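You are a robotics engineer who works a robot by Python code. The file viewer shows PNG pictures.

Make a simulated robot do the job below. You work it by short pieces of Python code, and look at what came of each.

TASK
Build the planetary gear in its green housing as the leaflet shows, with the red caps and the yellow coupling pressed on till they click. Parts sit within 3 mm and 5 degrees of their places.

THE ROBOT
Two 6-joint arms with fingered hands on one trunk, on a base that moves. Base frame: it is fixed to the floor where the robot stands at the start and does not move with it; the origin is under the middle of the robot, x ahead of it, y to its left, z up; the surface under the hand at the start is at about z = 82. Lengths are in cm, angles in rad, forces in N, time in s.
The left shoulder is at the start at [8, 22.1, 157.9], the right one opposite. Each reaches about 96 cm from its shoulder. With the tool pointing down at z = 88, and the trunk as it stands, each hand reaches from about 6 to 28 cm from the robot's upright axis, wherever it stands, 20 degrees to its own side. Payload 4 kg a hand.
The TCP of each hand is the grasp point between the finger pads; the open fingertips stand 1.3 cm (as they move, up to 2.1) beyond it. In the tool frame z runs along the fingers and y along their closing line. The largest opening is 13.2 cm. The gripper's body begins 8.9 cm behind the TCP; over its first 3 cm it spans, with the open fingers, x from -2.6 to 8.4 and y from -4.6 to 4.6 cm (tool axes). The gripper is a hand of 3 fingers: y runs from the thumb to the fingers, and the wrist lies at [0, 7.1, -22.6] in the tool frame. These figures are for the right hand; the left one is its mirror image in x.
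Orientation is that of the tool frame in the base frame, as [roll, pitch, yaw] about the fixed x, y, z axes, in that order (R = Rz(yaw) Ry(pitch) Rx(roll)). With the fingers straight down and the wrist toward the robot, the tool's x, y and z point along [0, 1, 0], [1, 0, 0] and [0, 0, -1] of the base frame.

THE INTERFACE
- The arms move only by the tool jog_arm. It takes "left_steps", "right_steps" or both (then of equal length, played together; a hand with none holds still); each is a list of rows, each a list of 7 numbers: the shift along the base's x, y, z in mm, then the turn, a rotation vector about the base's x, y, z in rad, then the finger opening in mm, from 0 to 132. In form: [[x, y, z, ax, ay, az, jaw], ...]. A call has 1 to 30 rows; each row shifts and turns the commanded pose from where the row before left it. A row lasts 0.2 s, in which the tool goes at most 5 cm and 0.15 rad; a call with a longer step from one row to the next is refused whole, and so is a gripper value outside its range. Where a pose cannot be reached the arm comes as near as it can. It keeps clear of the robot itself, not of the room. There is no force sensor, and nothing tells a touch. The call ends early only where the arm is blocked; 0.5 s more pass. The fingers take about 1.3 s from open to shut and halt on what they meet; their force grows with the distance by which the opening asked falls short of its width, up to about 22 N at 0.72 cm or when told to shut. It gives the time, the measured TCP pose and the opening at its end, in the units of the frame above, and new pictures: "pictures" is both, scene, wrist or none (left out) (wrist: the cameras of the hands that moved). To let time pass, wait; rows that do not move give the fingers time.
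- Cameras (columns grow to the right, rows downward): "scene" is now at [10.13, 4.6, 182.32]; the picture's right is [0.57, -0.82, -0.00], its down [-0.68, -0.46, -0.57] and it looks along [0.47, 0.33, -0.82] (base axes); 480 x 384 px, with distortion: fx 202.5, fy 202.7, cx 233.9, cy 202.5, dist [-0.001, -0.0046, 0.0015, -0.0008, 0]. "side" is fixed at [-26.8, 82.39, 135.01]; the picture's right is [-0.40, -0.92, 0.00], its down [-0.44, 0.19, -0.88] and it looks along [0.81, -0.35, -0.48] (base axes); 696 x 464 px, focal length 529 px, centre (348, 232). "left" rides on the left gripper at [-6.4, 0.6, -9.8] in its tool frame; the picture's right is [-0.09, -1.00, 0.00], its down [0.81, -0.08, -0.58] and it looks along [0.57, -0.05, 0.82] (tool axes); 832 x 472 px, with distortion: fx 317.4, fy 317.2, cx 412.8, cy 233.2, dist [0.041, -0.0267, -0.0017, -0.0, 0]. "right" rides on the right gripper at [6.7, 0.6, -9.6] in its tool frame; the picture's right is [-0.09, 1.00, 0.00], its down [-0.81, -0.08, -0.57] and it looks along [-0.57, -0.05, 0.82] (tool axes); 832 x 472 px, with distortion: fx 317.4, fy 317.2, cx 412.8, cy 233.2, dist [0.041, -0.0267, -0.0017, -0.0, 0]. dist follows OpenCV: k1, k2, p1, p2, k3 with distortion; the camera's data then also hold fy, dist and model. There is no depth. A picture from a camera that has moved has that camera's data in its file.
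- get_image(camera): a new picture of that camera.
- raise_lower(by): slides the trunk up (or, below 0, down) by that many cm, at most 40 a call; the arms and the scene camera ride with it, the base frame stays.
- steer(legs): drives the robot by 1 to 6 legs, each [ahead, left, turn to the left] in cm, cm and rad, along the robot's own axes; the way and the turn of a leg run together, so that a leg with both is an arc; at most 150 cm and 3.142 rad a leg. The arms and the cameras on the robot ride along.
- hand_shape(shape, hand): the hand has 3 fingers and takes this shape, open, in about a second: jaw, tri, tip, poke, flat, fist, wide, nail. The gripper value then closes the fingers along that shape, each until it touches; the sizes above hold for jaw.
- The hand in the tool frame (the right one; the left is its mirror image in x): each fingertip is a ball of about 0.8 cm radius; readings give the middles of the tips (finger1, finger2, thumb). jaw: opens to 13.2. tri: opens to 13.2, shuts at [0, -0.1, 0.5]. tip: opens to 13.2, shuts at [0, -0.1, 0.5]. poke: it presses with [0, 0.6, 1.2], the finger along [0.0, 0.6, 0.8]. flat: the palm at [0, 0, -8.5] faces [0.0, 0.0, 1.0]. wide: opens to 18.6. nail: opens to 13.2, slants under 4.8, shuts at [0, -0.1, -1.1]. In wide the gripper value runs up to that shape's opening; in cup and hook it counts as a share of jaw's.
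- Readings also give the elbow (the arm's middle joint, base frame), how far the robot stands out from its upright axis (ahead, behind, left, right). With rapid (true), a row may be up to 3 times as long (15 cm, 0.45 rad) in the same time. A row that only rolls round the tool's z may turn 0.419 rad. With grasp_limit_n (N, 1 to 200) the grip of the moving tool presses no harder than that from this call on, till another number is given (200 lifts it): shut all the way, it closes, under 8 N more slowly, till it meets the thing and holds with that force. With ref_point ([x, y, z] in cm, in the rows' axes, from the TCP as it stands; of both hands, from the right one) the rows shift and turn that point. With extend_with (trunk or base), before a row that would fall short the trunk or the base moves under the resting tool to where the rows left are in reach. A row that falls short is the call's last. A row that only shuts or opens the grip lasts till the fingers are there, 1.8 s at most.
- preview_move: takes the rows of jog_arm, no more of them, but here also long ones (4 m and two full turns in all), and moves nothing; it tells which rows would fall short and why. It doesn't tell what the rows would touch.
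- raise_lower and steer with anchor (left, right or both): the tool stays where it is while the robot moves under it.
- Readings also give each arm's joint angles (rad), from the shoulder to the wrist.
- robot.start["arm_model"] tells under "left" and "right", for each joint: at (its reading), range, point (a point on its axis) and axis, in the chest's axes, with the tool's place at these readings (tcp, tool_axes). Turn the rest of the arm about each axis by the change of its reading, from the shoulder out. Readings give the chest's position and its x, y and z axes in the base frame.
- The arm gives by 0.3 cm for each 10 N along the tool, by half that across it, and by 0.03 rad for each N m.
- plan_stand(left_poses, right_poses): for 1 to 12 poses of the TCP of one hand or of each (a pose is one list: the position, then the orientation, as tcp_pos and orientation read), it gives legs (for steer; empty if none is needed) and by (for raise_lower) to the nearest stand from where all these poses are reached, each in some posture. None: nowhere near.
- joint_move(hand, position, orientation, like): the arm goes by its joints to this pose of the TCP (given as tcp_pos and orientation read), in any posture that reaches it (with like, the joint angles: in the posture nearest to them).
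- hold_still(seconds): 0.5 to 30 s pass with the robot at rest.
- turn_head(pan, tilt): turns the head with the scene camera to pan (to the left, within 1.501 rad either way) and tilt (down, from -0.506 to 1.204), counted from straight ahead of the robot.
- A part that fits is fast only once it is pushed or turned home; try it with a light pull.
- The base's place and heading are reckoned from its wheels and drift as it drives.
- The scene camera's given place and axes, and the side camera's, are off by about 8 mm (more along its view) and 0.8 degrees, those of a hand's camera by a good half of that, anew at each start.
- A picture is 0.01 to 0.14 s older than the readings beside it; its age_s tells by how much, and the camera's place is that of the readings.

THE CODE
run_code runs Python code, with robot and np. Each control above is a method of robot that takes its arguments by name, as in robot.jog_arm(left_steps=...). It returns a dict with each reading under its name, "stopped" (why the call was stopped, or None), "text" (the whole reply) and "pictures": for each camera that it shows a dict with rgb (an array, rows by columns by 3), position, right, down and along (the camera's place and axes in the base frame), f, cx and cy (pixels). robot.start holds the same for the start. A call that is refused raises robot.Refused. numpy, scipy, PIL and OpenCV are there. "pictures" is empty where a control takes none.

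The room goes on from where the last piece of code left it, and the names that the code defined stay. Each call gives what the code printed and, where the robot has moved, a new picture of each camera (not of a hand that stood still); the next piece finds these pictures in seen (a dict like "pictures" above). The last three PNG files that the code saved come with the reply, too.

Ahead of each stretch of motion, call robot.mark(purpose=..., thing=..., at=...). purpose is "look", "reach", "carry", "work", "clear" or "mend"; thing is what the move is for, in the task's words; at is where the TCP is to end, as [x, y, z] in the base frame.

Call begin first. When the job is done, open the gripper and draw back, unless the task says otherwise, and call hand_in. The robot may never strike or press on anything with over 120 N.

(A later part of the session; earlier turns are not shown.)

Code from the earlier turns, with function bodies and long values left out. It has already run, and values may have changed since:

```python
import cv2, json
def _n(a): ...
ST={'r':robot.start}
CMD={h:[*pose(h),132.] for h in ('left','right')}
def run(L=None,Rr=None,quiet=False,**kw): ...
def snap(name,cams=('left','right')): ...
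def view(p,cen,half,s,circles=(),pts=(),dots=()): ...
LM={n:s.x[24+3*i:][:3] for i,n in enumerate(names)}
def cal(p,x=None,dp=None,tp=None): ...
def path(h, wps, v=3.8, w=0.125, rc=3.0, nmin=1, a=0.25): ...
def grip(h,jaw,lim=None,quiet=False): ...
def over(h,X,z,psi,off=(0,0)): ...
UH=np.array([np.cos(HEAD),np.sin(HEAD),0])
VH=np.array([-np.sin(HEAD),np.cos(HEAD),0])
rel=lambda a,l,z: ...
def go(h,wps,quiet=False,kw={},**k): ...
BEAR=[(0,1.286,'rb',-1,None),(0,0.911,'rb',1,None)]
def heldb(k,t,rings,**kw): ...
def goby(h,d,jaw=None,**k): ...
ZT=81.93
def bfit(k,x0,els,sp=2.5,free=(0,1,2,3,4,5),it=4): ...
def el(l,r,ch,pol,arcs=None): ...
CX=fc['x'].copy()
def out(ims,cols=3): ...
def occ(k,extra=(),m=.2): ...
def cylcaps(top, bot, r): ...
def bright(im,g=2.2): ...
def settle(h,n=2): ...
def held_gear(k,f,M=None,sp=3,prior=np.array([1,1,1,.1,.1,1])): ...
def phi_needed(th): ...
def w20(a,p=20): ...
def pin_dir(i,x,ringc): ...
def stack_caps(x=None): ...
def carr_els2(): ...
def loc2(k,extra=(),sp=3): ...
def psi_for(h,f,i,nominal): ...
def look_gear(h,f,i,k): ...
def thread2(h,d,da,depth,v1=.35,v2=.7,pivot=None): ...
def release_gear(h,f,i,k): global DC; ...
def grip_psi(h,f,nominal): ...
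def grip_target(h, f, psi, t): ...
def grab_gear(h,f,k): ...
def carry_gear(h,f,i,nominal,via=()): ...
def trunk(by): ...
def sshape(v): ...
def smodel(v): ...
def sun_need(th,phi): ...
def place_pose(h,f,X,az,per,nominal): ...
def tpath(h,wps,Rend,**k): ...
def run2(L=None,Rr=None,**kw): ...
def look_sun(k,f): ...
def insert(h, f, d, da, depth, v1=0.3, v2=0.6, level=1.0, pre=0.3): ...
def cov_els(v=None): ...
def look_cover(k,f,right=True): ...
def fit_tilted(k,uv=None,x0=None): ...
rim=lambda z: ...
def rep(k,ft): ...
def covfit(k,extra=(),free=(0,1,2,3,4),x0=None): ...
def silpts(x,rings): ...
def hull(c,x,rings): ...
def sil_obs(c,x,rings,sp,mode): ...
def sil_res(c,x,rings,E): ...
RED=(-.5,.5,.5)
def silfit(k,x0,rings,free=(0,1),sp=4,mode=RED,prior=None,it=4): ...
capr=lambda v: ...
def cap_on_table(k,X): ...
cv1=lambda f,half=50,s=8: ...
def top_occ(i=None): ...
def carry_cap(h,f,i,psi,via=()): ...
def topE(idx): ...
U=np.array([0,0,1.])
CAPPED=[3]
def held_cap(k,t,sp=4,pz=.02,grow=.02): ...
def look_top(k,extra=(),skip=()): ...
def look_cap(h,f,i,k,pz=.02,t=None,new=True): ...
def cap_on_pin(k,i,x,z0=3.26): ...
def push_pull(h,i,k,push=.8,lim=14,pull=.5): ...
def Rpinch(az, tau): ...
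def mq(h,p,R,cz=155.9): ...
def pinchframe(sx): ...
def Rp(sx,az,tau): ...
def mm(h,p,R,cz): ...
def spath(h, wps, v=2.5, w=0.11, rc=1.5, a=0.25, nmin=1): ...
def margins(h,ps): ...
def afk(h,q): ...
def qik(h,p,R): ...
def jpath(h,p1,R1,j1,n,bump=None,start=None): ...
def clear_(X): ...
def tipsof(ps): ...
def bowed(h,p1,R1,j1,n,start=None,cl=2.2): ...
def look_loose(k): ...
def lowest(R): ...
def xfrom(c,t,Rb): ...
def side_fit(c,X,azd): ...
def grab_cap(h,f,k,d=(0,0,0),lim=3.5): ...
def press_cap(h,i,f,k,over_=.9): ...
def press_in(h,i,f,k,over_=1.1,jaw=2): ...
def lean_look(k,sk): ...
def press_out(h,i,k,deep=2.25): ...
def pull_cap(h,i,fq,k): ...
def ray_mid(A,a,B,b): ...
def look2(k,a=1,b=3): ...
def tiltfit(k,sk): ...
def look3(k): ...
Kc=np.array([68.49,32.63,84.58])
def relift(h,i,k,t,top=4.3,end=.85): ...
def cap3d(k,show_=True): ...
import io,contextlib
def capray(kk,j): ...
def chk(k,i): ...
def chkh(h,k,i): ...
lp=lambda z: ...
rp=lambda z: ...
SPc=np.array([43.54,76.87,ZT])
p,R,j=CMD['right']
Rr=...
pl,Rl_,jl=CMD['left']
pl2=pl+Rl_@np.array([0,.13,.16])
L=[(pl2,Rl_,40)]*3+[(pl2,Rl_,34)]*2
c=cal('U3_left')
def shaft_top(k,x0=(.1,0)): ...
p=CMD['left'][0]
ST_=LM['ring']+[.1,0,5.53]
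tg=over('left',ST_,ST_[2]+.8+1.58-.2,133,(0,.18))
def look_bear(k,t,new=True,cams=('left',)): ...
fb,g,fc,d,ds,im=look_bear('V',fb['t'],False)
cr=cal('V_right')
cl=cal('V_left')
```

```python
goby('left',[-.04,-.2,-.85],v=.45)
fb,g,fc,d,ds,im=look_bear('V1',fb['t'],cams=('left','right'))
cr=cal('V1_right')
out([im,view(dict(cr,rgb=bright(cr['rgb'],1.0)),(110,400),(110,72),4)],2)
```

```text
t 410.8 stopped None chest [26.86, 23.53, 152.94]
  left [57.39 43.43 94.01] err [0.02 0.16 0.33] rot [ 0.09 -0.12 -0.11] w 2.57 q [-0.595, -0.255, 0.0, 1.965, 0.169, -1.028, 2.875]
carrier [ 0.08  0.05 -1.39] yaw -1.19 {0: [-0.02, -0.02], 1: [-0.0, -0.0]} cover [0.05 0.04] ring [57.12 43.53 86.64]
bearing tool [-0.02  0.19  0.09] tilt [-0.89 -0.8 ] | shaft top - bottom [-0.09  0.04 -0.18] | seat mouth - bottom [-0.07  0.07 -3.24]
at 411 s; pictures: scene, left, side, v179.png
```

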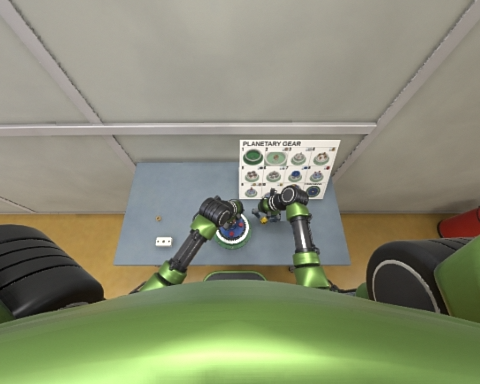

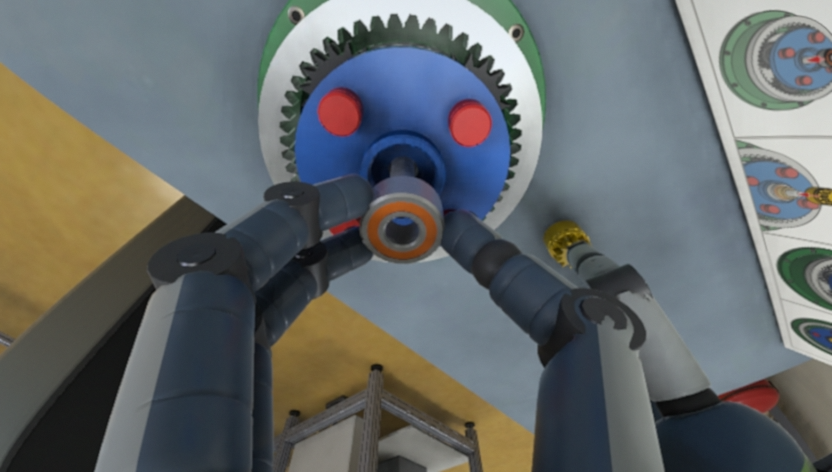

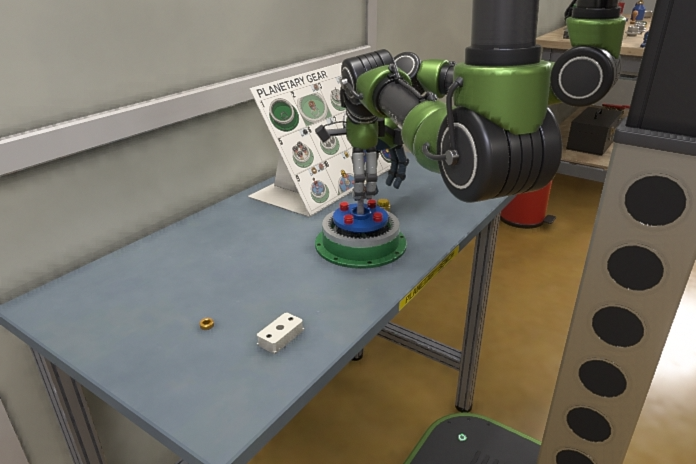

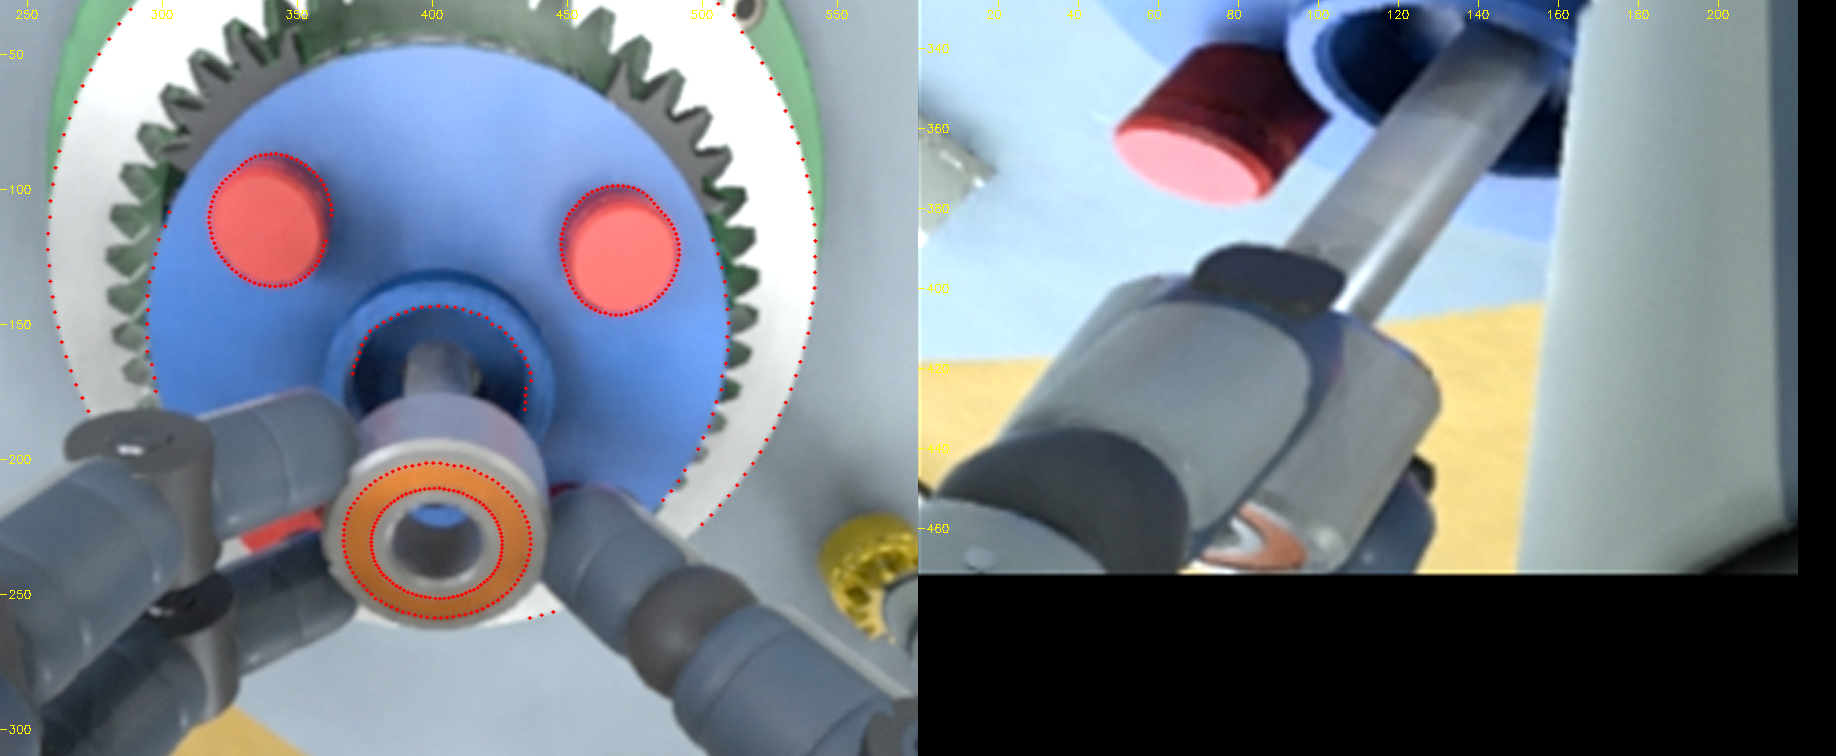

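```python
p,R,j=CMD['left'];lat=np.array([-.08,.04,0])
run(L=[(p+lat*s-U*z,R,j) for s,z in ((1,.1),(1,.35),(1,.65),(1,1.0),(1,1.4))])
fb,g,fc,d,ds,im=look_bear('V2',fb['t'],cams=('left','right'))
ims=[im]
if abs(fb['t'][2]-.09)<.12 and np.abs(fb['tt']).max()<3.5:
    goby('left',[ds[0],ds[1],ds[2]+.25],v=.6)
    fb,g,fc,d,ds,im=look_bear('V3',fb['t'],cams=('left','right'));ims.append(im)
out(ims,2)
```

```text
t 412.2 stopped None chest [26.85, 23.54, 152.94]
  left [57.54 43.26 92.61] err [ 0.25 -0.05  0.33] rot [ 0.12  0.   -0.11] w 2.57 q [-0.597, -0.257, 0.0, 1.925, 0.173, -0.988, 2.868]
carrier [ 0.08  0.03 -1.39] yaw -1.16 {0: [-0.02, -0.01], 1: [0.0, 0.01]} cover [0.05 0.01] ring [57.22 43.46 86.74]
bearing tool [-0.02  0.19  0.09] tilt [ 0.47 -1.12] | shaft top - bottom [-0.02  0.06  1.23] | seat mouth - bottom [ 0.    0.07 -1.83]
t 413.6 stopped None chest [26.85, 23.53, 152.94]
  left [57.46 43.39 91.09] err [0.17 0.01 0.39] rot [ 0.09 -0.12 -0.11] w 2.62 q [-0.593, -0.255, 0.0, 1.876, 0.182, -0.941, 2.854]
carrier [ 0.08  0.04 -1.39] yaw -1.23 {0: [-0.03, 0.0], 1: [0.0, 0.01], 3: [0.0, -0.01]} cover [0.04 0.  ] ring [57.14 43.47 86.79]
bearing tool [-0.04  0.17  0.07] tilt [-2.1   0.22] | shaft top - bottom [-0.03  0.02  2.86] | seat mouth - bottom [-0.01  0.04 -0.2 ]
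at 414 s; pictures: scene, left, side, v180.png
```

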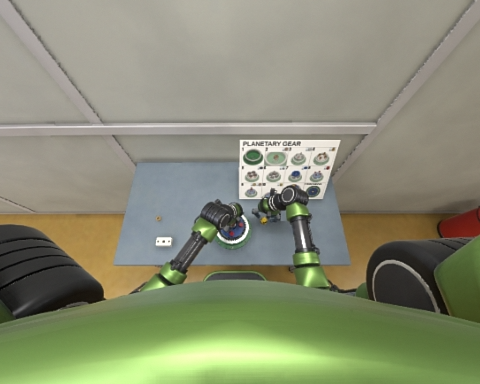

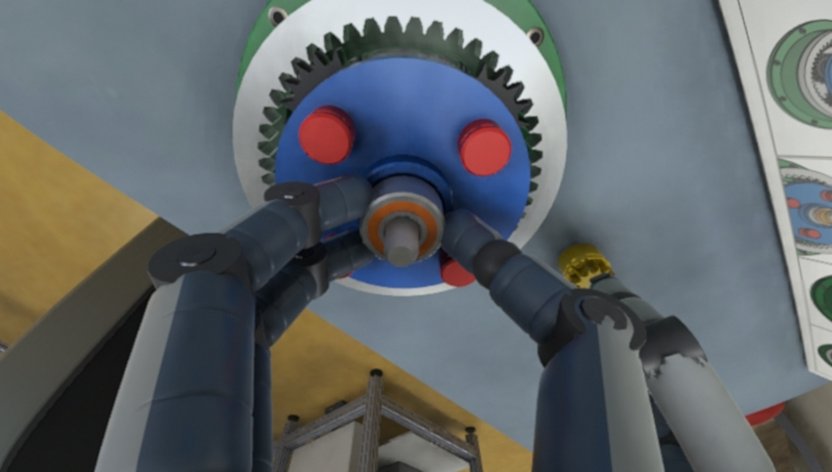

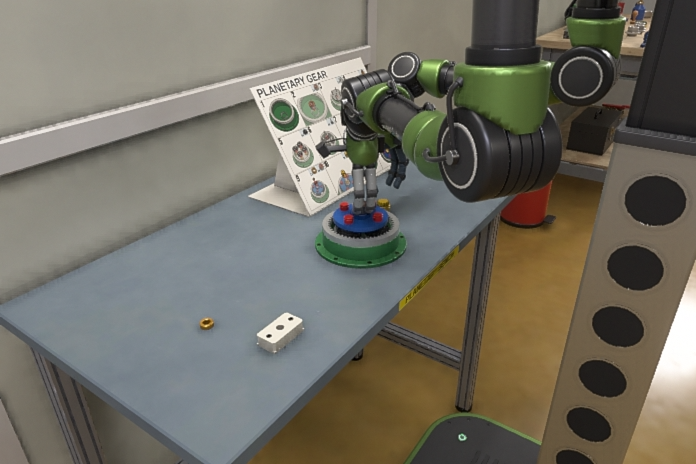

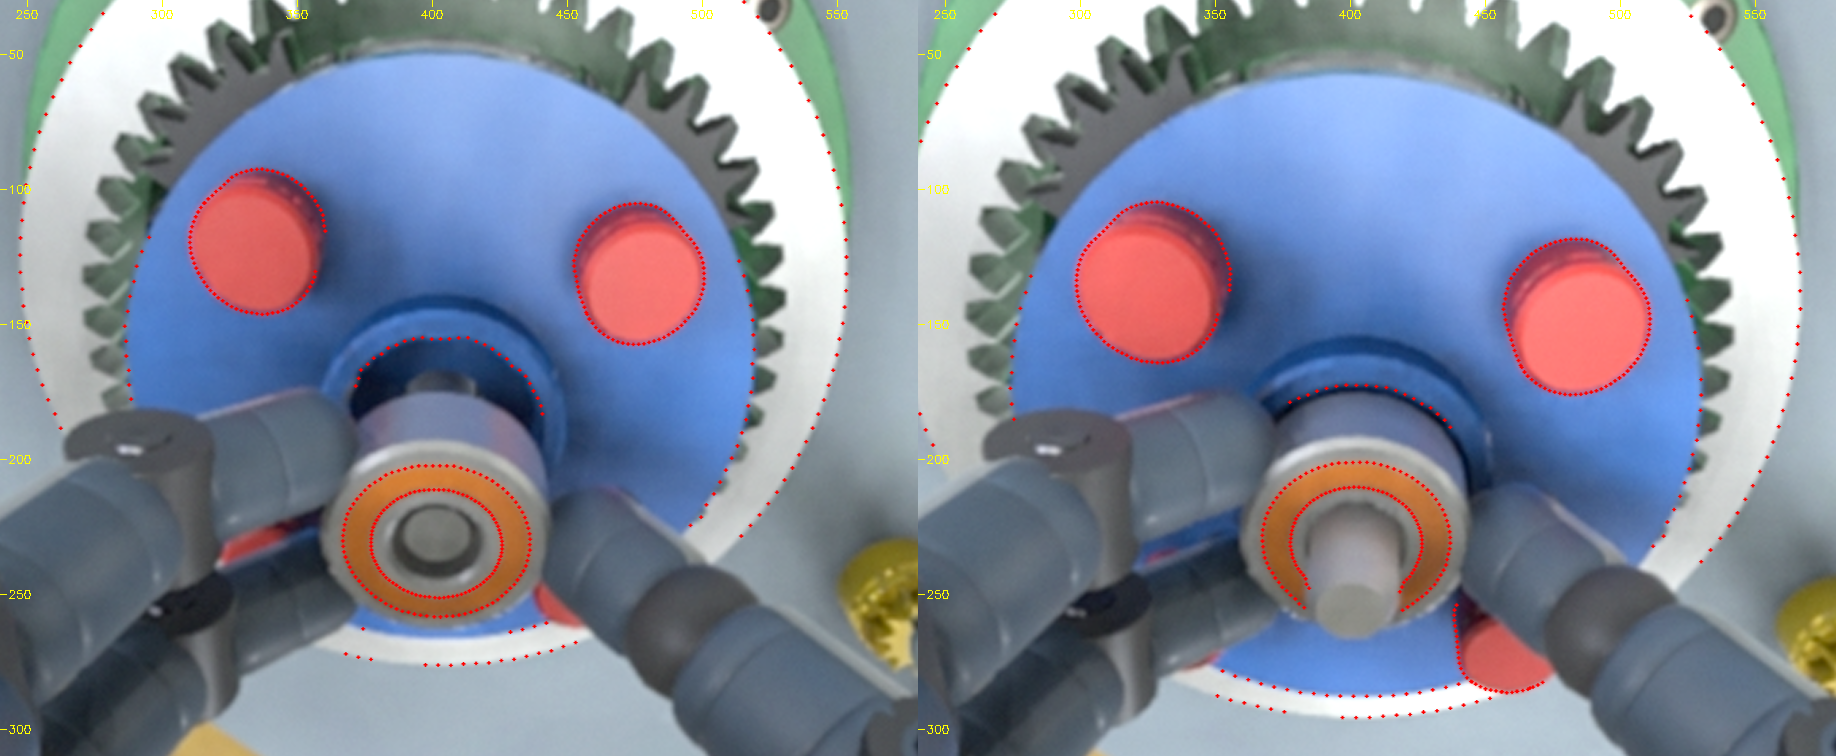

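```python
goby('left',[0,.03,-.55],v=.2)
fb,g,fc,d,ds,im=look_bear('V4',fb['t'],cams=('left','right'));print(ST['r']['left_fingertips'])
cr=cal('V4_right')
out([im,view(dict(cr,rgb=bright(cr['rgb'],1.2)),(110,350),(90,80),4.6)],2)
```

```text
t 414.4 stopped None chest [26.8, 23.39, 152.87]
  left [57.38 43.36 90.93] err [ 0.09 -0.05  0.78] rot [ 0.17 -0.01 -0.05] w 2.68 q [-0.595, -0.253, 0.0, 1.868, 0.18, -0.935, 2.854]
carrier [ 0.11  0.03 -1.39] yaw -1.26 {0: [-0.03, -0.0], 1: [0.01, 0.01], 3: [0.0, -0.01]} cover [0.05 0.01] ring [57.11 43.52 86.82]
bearing tool [-0.02  0.14  0.05] tilt [-1.23  1.41] | shaft top - bottom [-0.02  0.03  3.03] | seat mouth - bottom [ 0.02  0.04 -0.03]
[[-1.25, 2.12, 0.39], [1.17, 2.04, 0.41], [0.02, -2.16, 0.45]]
at 414 s; pictures: scene, side, v181.png
```

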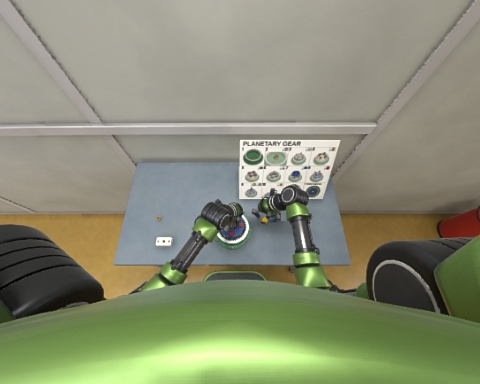

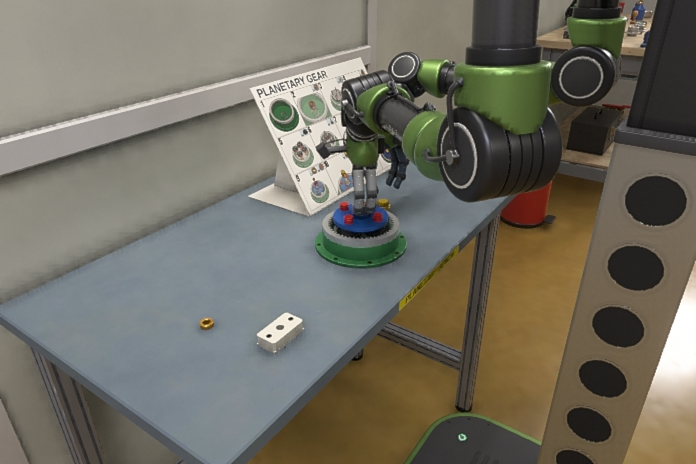

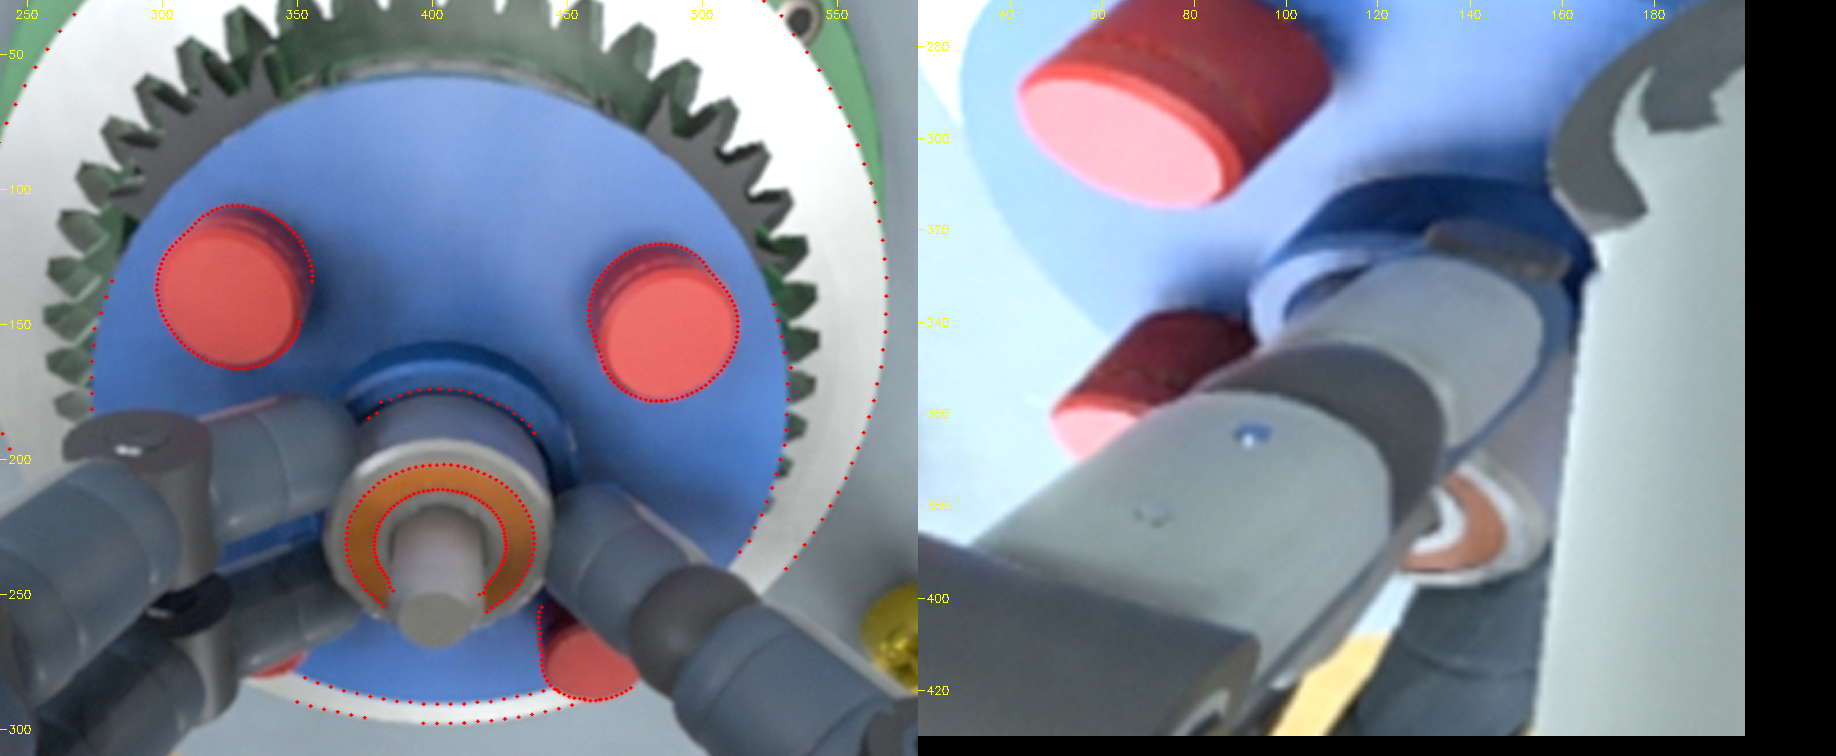

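```python
p,R,j=CMD['left'];e=np.array([.7,.7,0])
run(L=[(p+U*.2+e*.05,R,j),(p+U*.2+e*.16,R,j),(p+U*.1+e*.16,R,j)])
fb,g,fc,d,ds,im=look_bear('V5',fb['t'],cams=('left','right'));print(ST['r']['left_fingertips'])
c=cal('V5_left')
out([im,view(dict(c,rgb=bright(c['rgb'],2.0)),(404,200),(60,50),7.5)],2)
```

```text
t 415.0 stopped None chest [26.85, 23.36, 152.85]
  left [57.41 43.41 90.92] err [ 0.01 -0.11  0.67] rot [ 0.1   0.13 -0.05] w 2.67 q [-0.592, -0.253, 0.0, 1.868, 0.183, -0.939, 2.85]
carrier [ 0.11  0.05 -1.39] yaw -1.58 {0: [-0.03, 0.0], 1: [0.0, 0.01], 3: [0.01, -0.03]} cover [0.05 0.03] ring [57.1  43.46 86.81]
bearing tool [-0.03  0.15  0.03] tilt [-0.46  1.07] | shaft top - bottom [-0.05 -0.06  3.03] | seat mouth - bottom [ 0.   -0.03 -0.03]
[[-1.2, 2.08, 0.49], [1.17, 2.04, 0.41], [0.02, -2.16, 0.45]]
at 415 s; pictures: scene, side, v182.png
```

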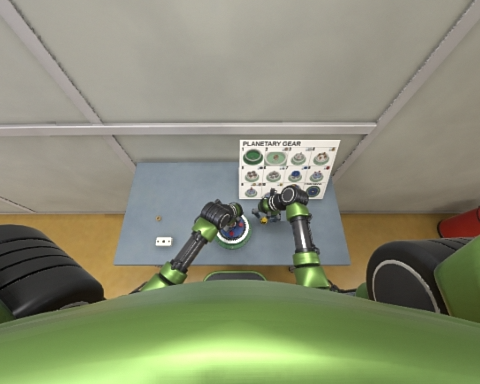

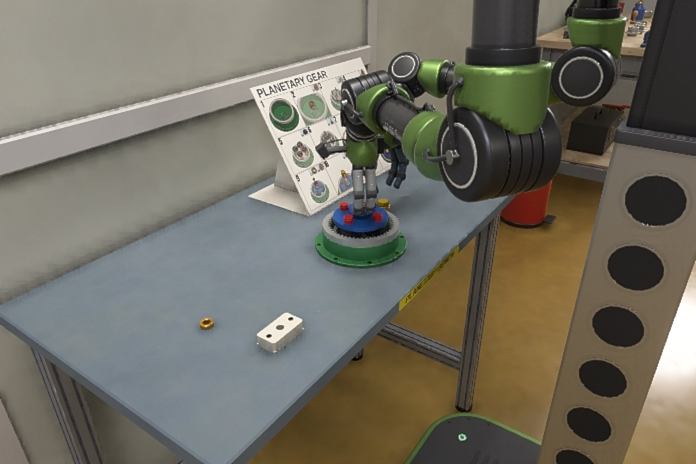

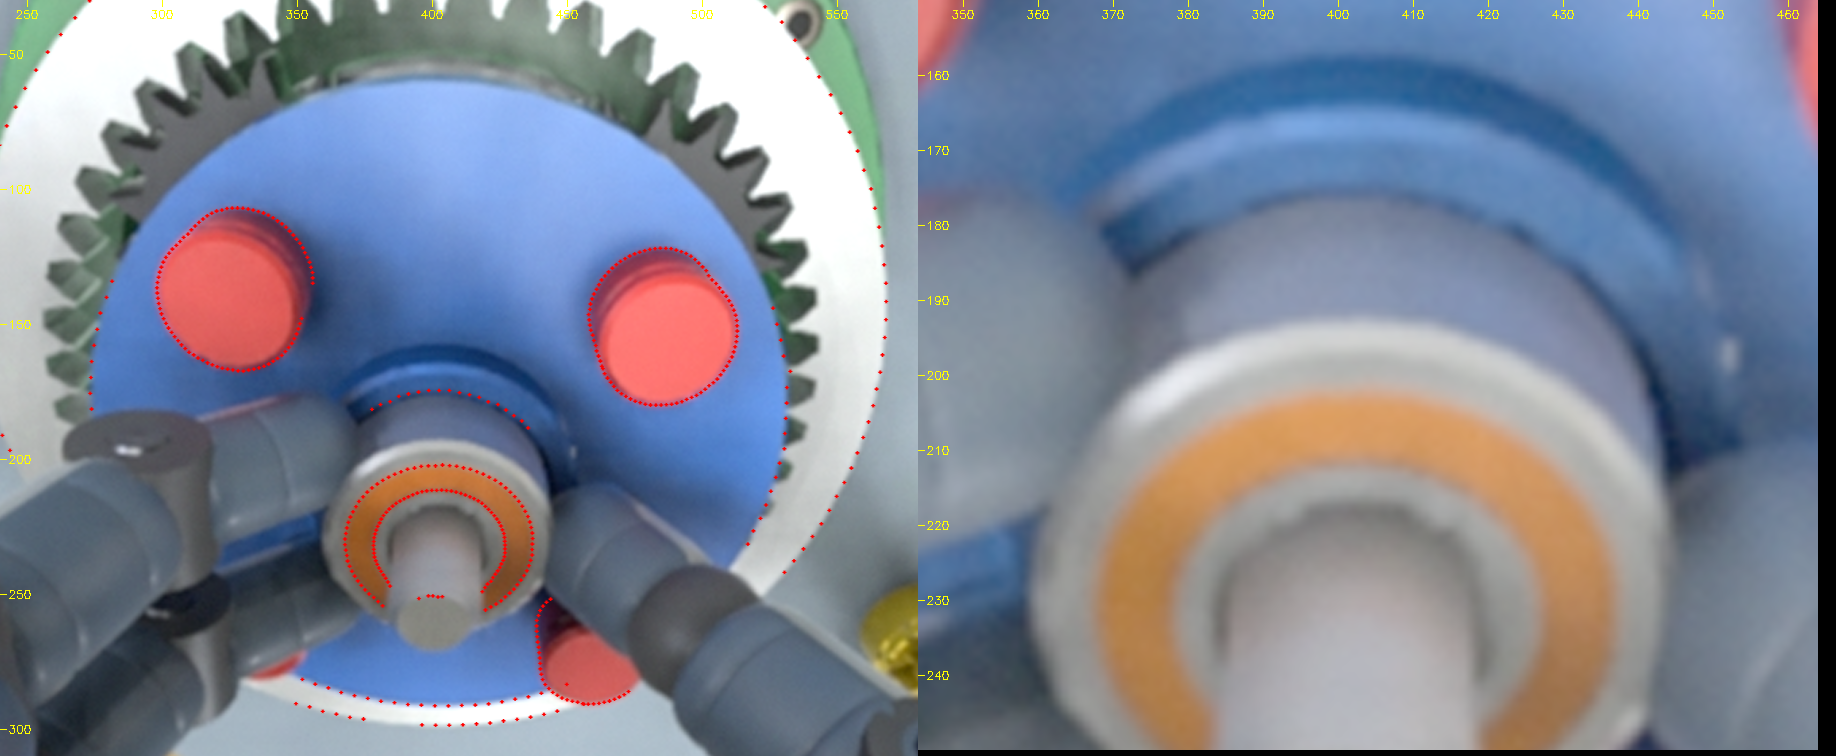

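```python
p,R,j=CMD['left']
robot.mark(purpose='clear',thing='second bearing',at=list(p+U*.9))
run(L=[(p+U*.27,R,0),(p+U*.27,R,34),(p+U*.5,R,36),(p+U*.9,R,36)])
fb,g,fc,d,ds,im=look_bear('V6',[-.03,.15,1.2],cams=('left','right'));print(ST['r']['left_fingertips'])
cr=cal('V6_right')
out([im,view(dict(cr,rgb=bright(cr['rgb'],1.2)),(110,350),(90,80),4.6)],2)
```

```text
t 416.8 stopped None chest [26.96, 23.51, 152.94]
  left [57.56 43.2  91.47] err [ 0.16 -0.32  0.32] rot [-0.06 -0.02 -0.11] w 3.6 q [-0.593, -0.255, 0.0, 1.888, 0.182, -0.955, 2.855]
carrier [ 0.1   0.05 -1.39] yaw -1.68 {0: [-0.03, -0.0], 1: [0.0, 0.01], 3: [0.0, -0.02]} cover [0.04 0.03] ring [57.12 43.36 86.78]
bearing tool [0.07 0.27 1.5 ] tilt [-0.7   0.13] | shaft top - bottom [-0.01  0.02  3.81] | seat mouth - bottom [0.03 0.05 0.75]
[[-1.22, 2.58, 0.48], [1.22, 2.6, 0.48], [-0.02, -2.65, 0.43]]
at 417 s; pictures: scene, left, side, v183.png
```

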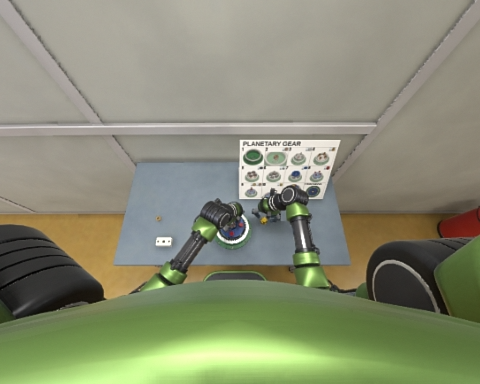

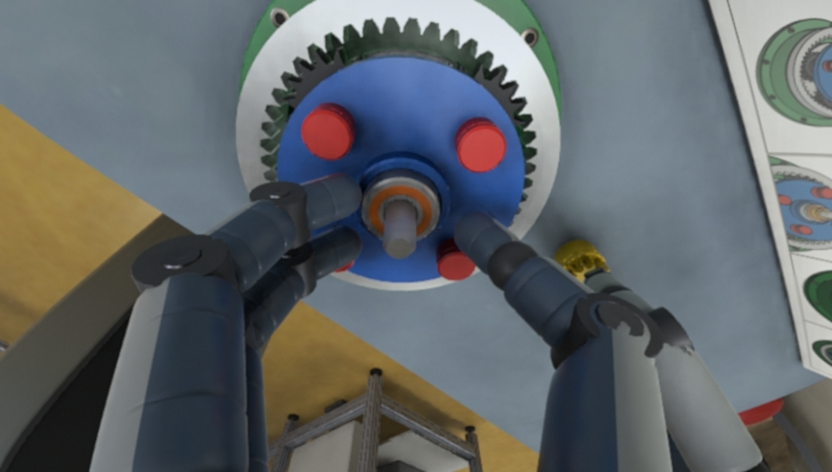

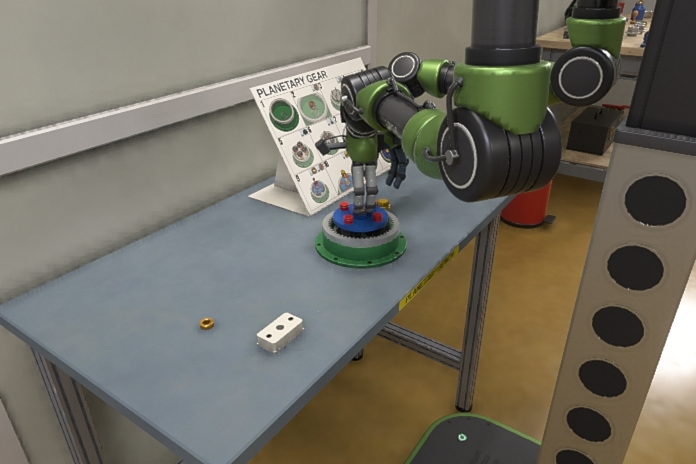

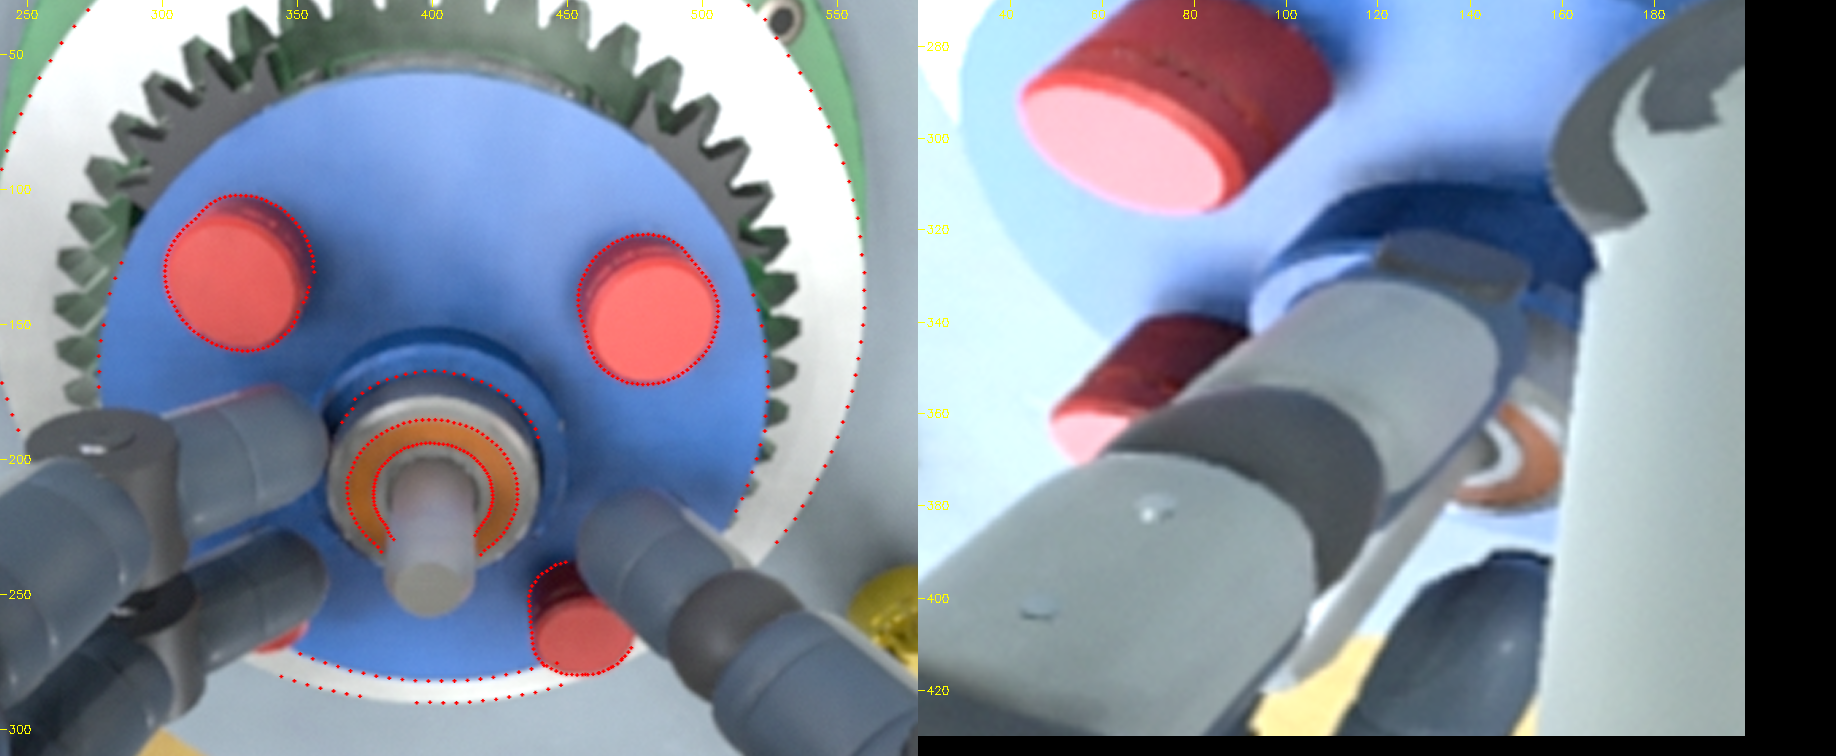

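```python
print(RED)
ims=[]
for k in ['U_left','U2_left']:
    c=cal(k);ims.append(view(dict(c,rgb=bright(c['rgb'],1.2)),np.r_[SPc[:2],ZT+.3],(45,40),9,circles=[(np.r_[SPc[:2],ZT],1.1),(np.r_[SPc[:2],ZT+.6],1.1),(np.r_[SPc[:2],ZT+.6],.63)]))
out(ims,2)
```

```text
(-0.5, 0.5, 0.5)
at 417 s; pictures: v184.png
```

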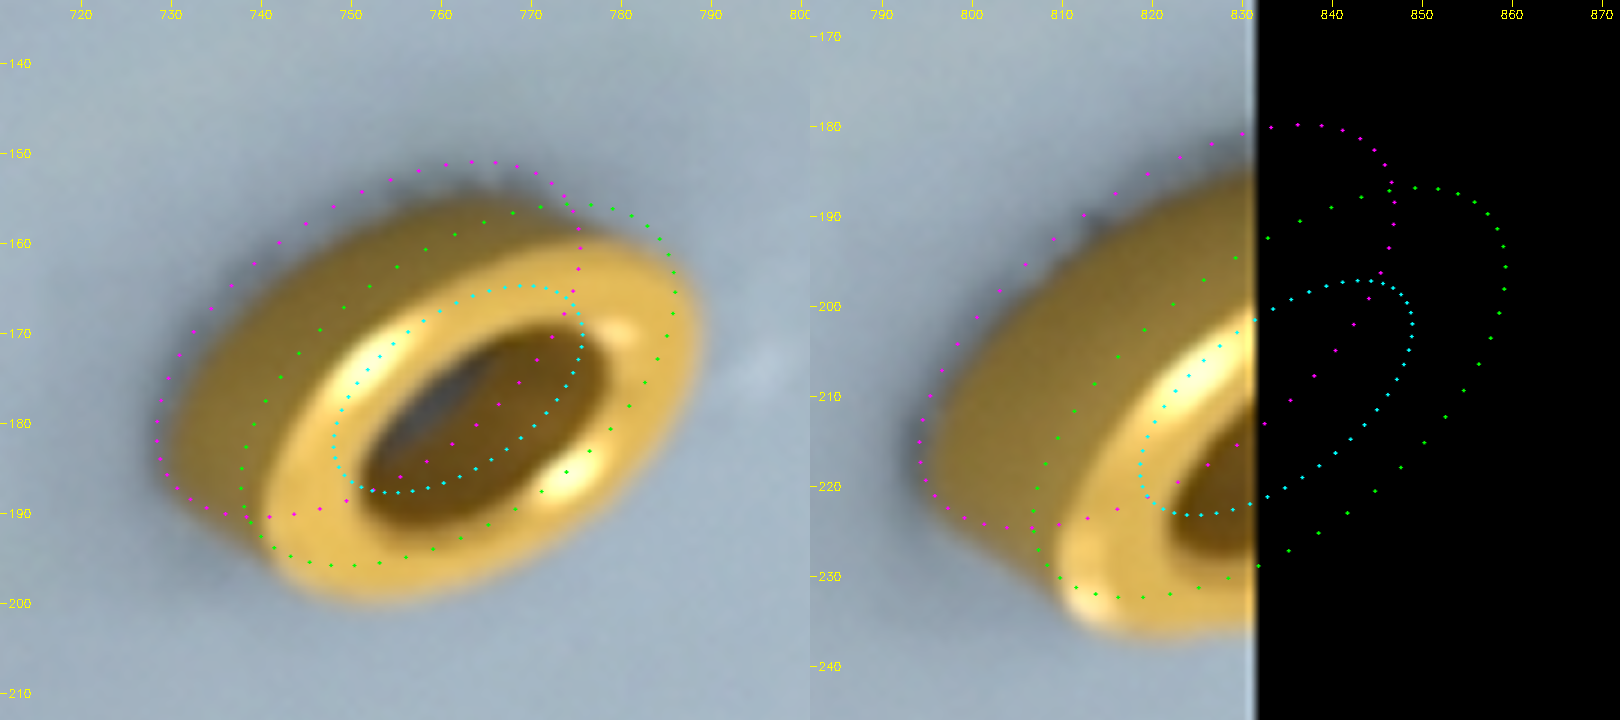

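```python
c=cal('U_left');YEL=(-.5,-.25,.75)
def rings_sp(r,H): return [(r-.05,0),(r,.05),(r,H-.07),(r-.07,H)]
best=[]
for r_ in (1.05,1.1,1.15):
    for H_ in (.6,.7,.8,.9):
        ff=silfit(dict(c,caps=[]),np.r_[SPc[:2],ZT,0,0,0],rings_sp(r_,H_),free=(0,1),sp=6,mode=YEL);best.append((round(ff['rms'],2),r_,H_,ff['c'].round(2).tolist(),len(ff['E'])))
print(sorted(best)[:4]);SPc=np.array(sorted(best)[0][3])
p,R,j=CMD['left']
robot.mark(purpose='reach',thing='spacer ring',at=list(np.r_[SPc[:2],82.3]))
go('left',[(np.r_[p[:2],95.0],None,40),(rel(39,10,94.6),131,60),(over('left',SPc,89,130),130,100),(over('left',SPc,87.3,130),130,110)],rc=2.2,v=4.0)
r=robot.hand_shape(shape='nail',hand='left');ST['r']=r;CMD['left'][2]=132;print(r['left_fingertips'],r['left_width'],r['left_tcp_pos'])
```

```text
[(0.17, 1.05, 0.9, [43.6, 76.72, 81.93], 80), (0.24, 1.05, 0.6, [43.6, 76.72, 81.93], 43), (0.25, 1.1, 0.8, [43.66, 76.69, 81.93], 79), (0.26, 1.05, 0.7, [43.6, 76.72, 81.93], 44)]
t 419.7 stopped None chest [26.93, 23.61, 152.86]
  left [43.63 76.73 87.43] err [0.03 0.01 0.13] rot [-0.16 -0.1   0.2 ] w 11.09 q [0.59, -0.058, 0.0, 1.59, 0.7, -1.471, 1.628]
[[-1.18, 7.34, 0.52], [1.2, 7.28, 0.5], [-0.06, -7.62, 0.44]] 13.15 [43.61, 76.75, 87.46]
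at 421 s; pictures: scene, left, side
```

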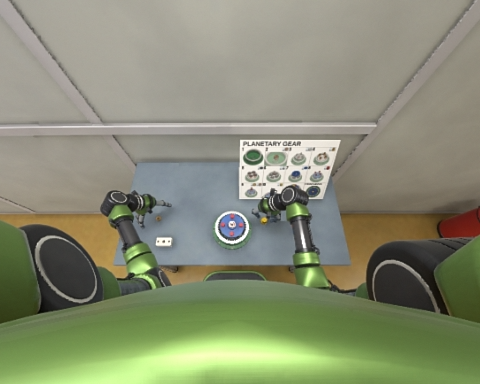

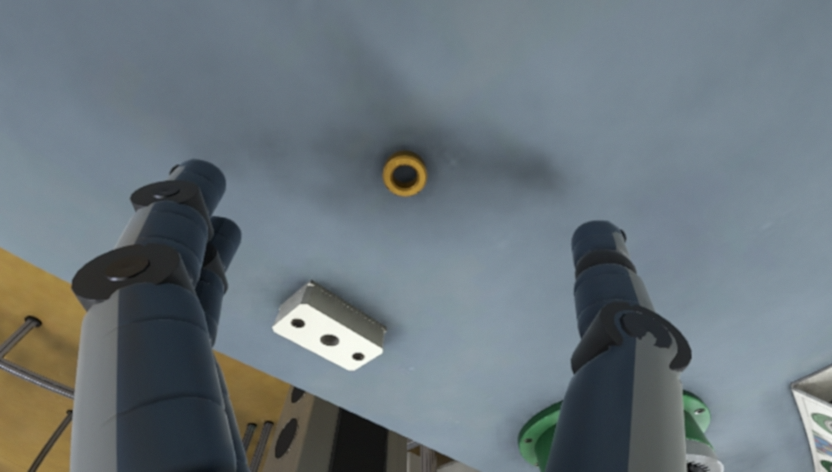

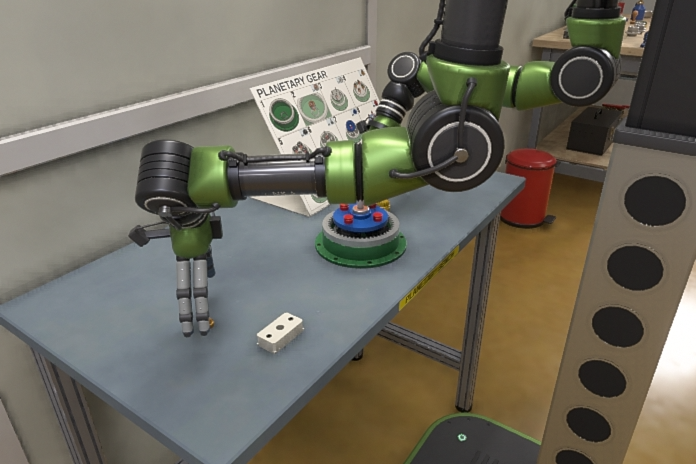

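```python
snap('W',['left']);c=occ('W_left',m=.05)
best=[]
for r_ in (1.0,1.05,1.1,1.15):
    for H_ in (.7,.8,.9,1.0):
        ff=silfit(c,np.r_[SPc[:2],ZT,0,0,0],rings_sp(r_,H_),free=(0,1),sp=4,mode=YEL);best.append((round(ff['rms'],2),r_,H_,ff['c'].round(2).tolist(),len(ff['E'])))
print(sorted(best)[:4])
SPR=rings_sp(1.08,.85);fs=silfit(c,np.r_[SPc[:2],ZT,0,0,0],SPR,free=(0,1),sp=4,mode=YEL);print(fs['t'])
p,R,j=CMD['left'];tg=p+(fs['c']-R@np.array([.08,.1,2.8]))-c['tcp']
run(L=[(p+(tg-p)*s,R,w_) for s,w_ in ((.1,108),(.3,84),(.55,60),(.8,40),(1,32),(1,32))]);print(ST['r']['left_fingertips'])
snap('W1',['left','side']);c=occ('W1_left',m=.05);fs=silfit(c,fs['x'],SPR,free=(0,1),sp=5,mode=YEL);print(fs['t'],fs['rms'])
cs=cal('W1_side')
out([view(dict(c,rgb=bright(c['rgb'],1.3)),(410,215),(130,90),4,dots=[fs['E']]),view(cs,fs['c']+[0,0,2],(40,40),9)],2)
```

```text
[(0.26, 1.05, 0.9, [43.46, 76.89, 81.93], 62), (0.39, 1.15, 1.0, [43.35, 76.55, 81.93], 36), (0.45, 1.15, 0.9, [43.35, 76.56, 81.93], 35), (0.62, 1.05, 1.0, [43.46, 76.91, 81.93], 62)]
[-0.04  0.14  5.58]
t 422.4 stopped None chest [26.92, 23.61, 152.85]
  left [43.63 76.94 84.88] err [0.03 0.09 0.36] rot [-0.05 -0.14  0.2 ] w 3.97 q [0.592, -0.038, 0.0, 1.491, 0.705, -1.41, 1.576]
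[[-1.25, 2.86, -1.09], [1.19, 2.85, -0.99], [-0.03, -2.92, -1.25]]
[0.21 0.12 2.95] 0.22251992936352963
at 422 s; pictures: scene, left, side, v185.png
```

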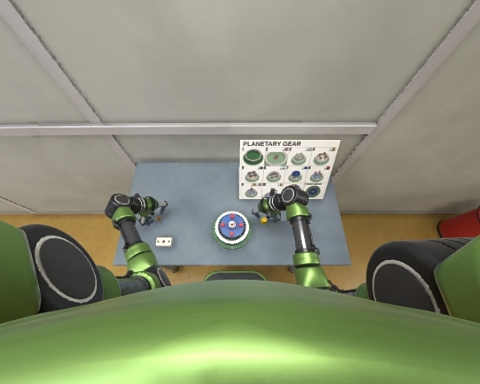

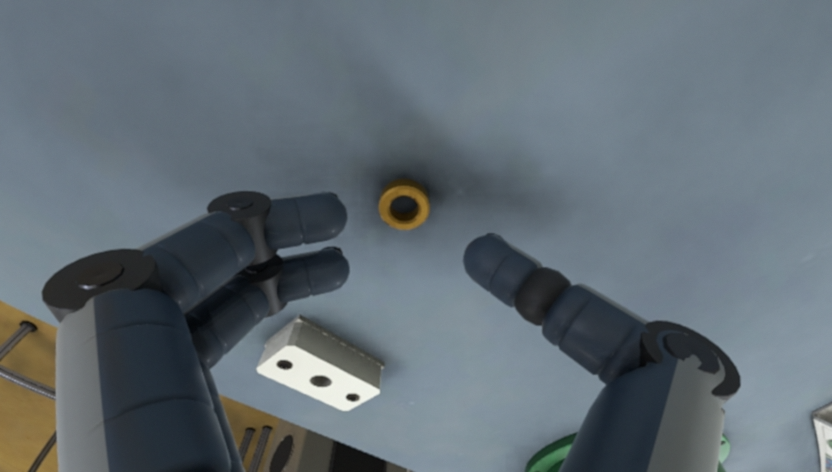

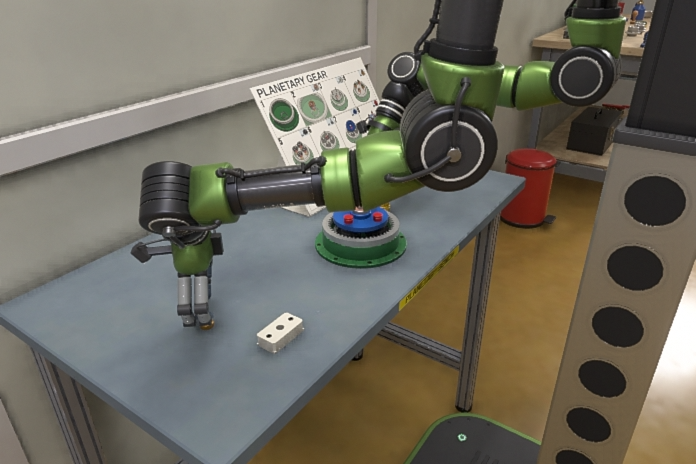

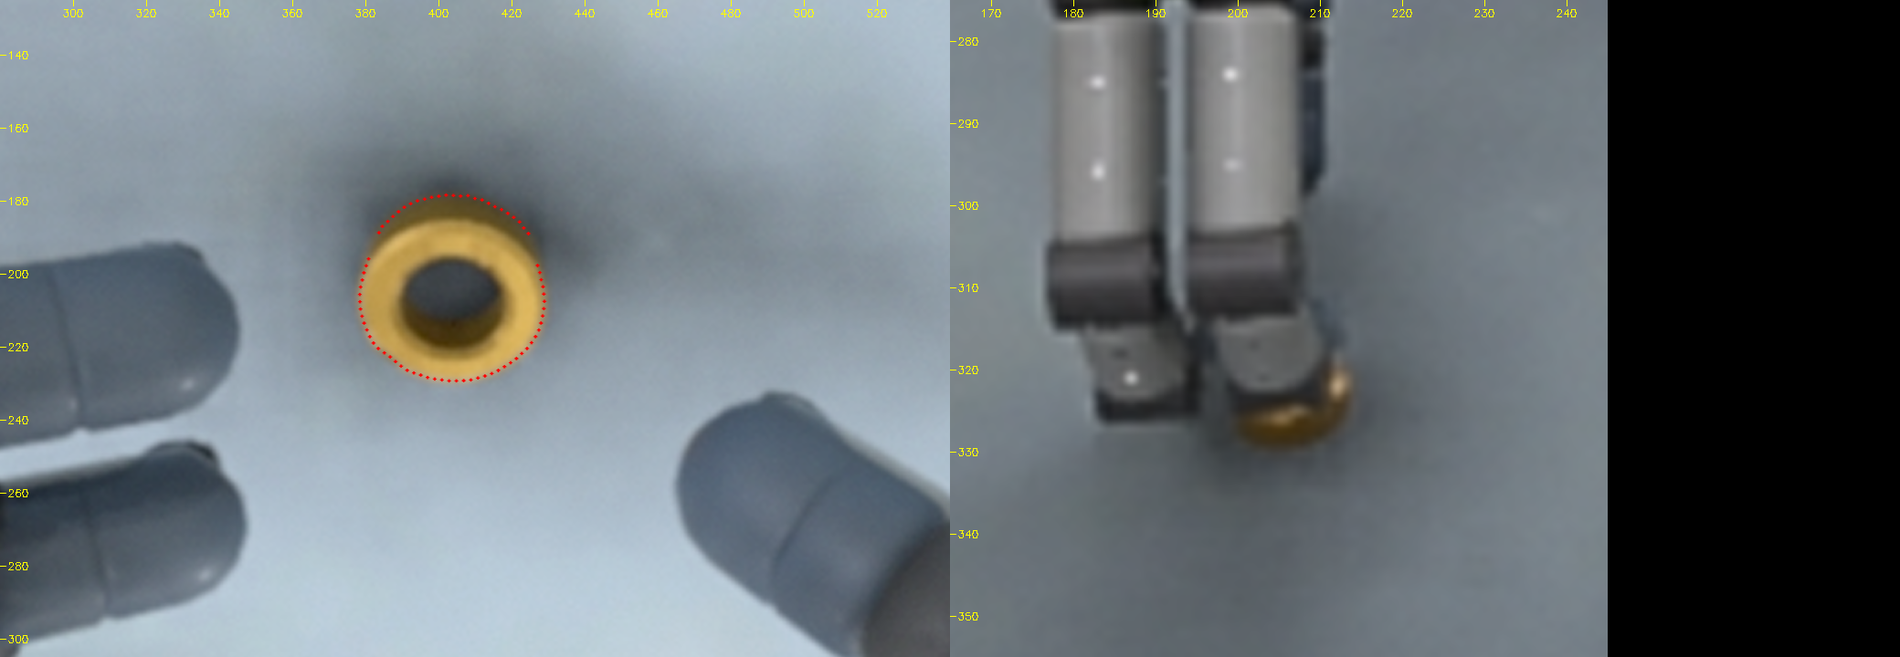

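```python
p,R,j=CMD['left'];tg=p+R@np.array([.12,-.08,3.0])
run(L=[(p+(tg-p)*s,R,30) for s in (.2,.5,.75,.9,1)]);print(ST['r']['left_fingertips'])
snap('W2',['left','side']);c=occ('W2_left',m=.05);fs=silfit(c,fs['x'],SPR,free=(0,1),sp=5,mode=YEL);print(fs['t'],fs['rms'])
fs2=silfit(c,fs['x'],SPR,free=(0,1,2),sp=2,mode=YEL);print(fs2['t'],fs2['rms'])
out([view(dict(c,rgb=bright(c['rgb'],1.8)),(410,235),(130,80),5,dots=[fs['E']])])
```

```text
t 424.1 stopped None chest [26.92, 23.62, 152.85]
  left [43.79 76.76 81.74] err [0.15 0.05 0.22] rot [-0.01 -0.03  0.2 ] w 2.99 q [0.586, -0.021, 0.0, 1.382, 0.717, -1.337, 1.52]
[[-1.22, 2.35, -1.08], [1.22, 2.28, -1.11], [-0.05, -2.42, -1.2]]
[-0.05  0.29 -0.1 ] 0.48320286045918465
[ 0.02  0.28 -0.01] 0.36515689027437676
at 424 s; pictures: scene, left, side, v186.png
```

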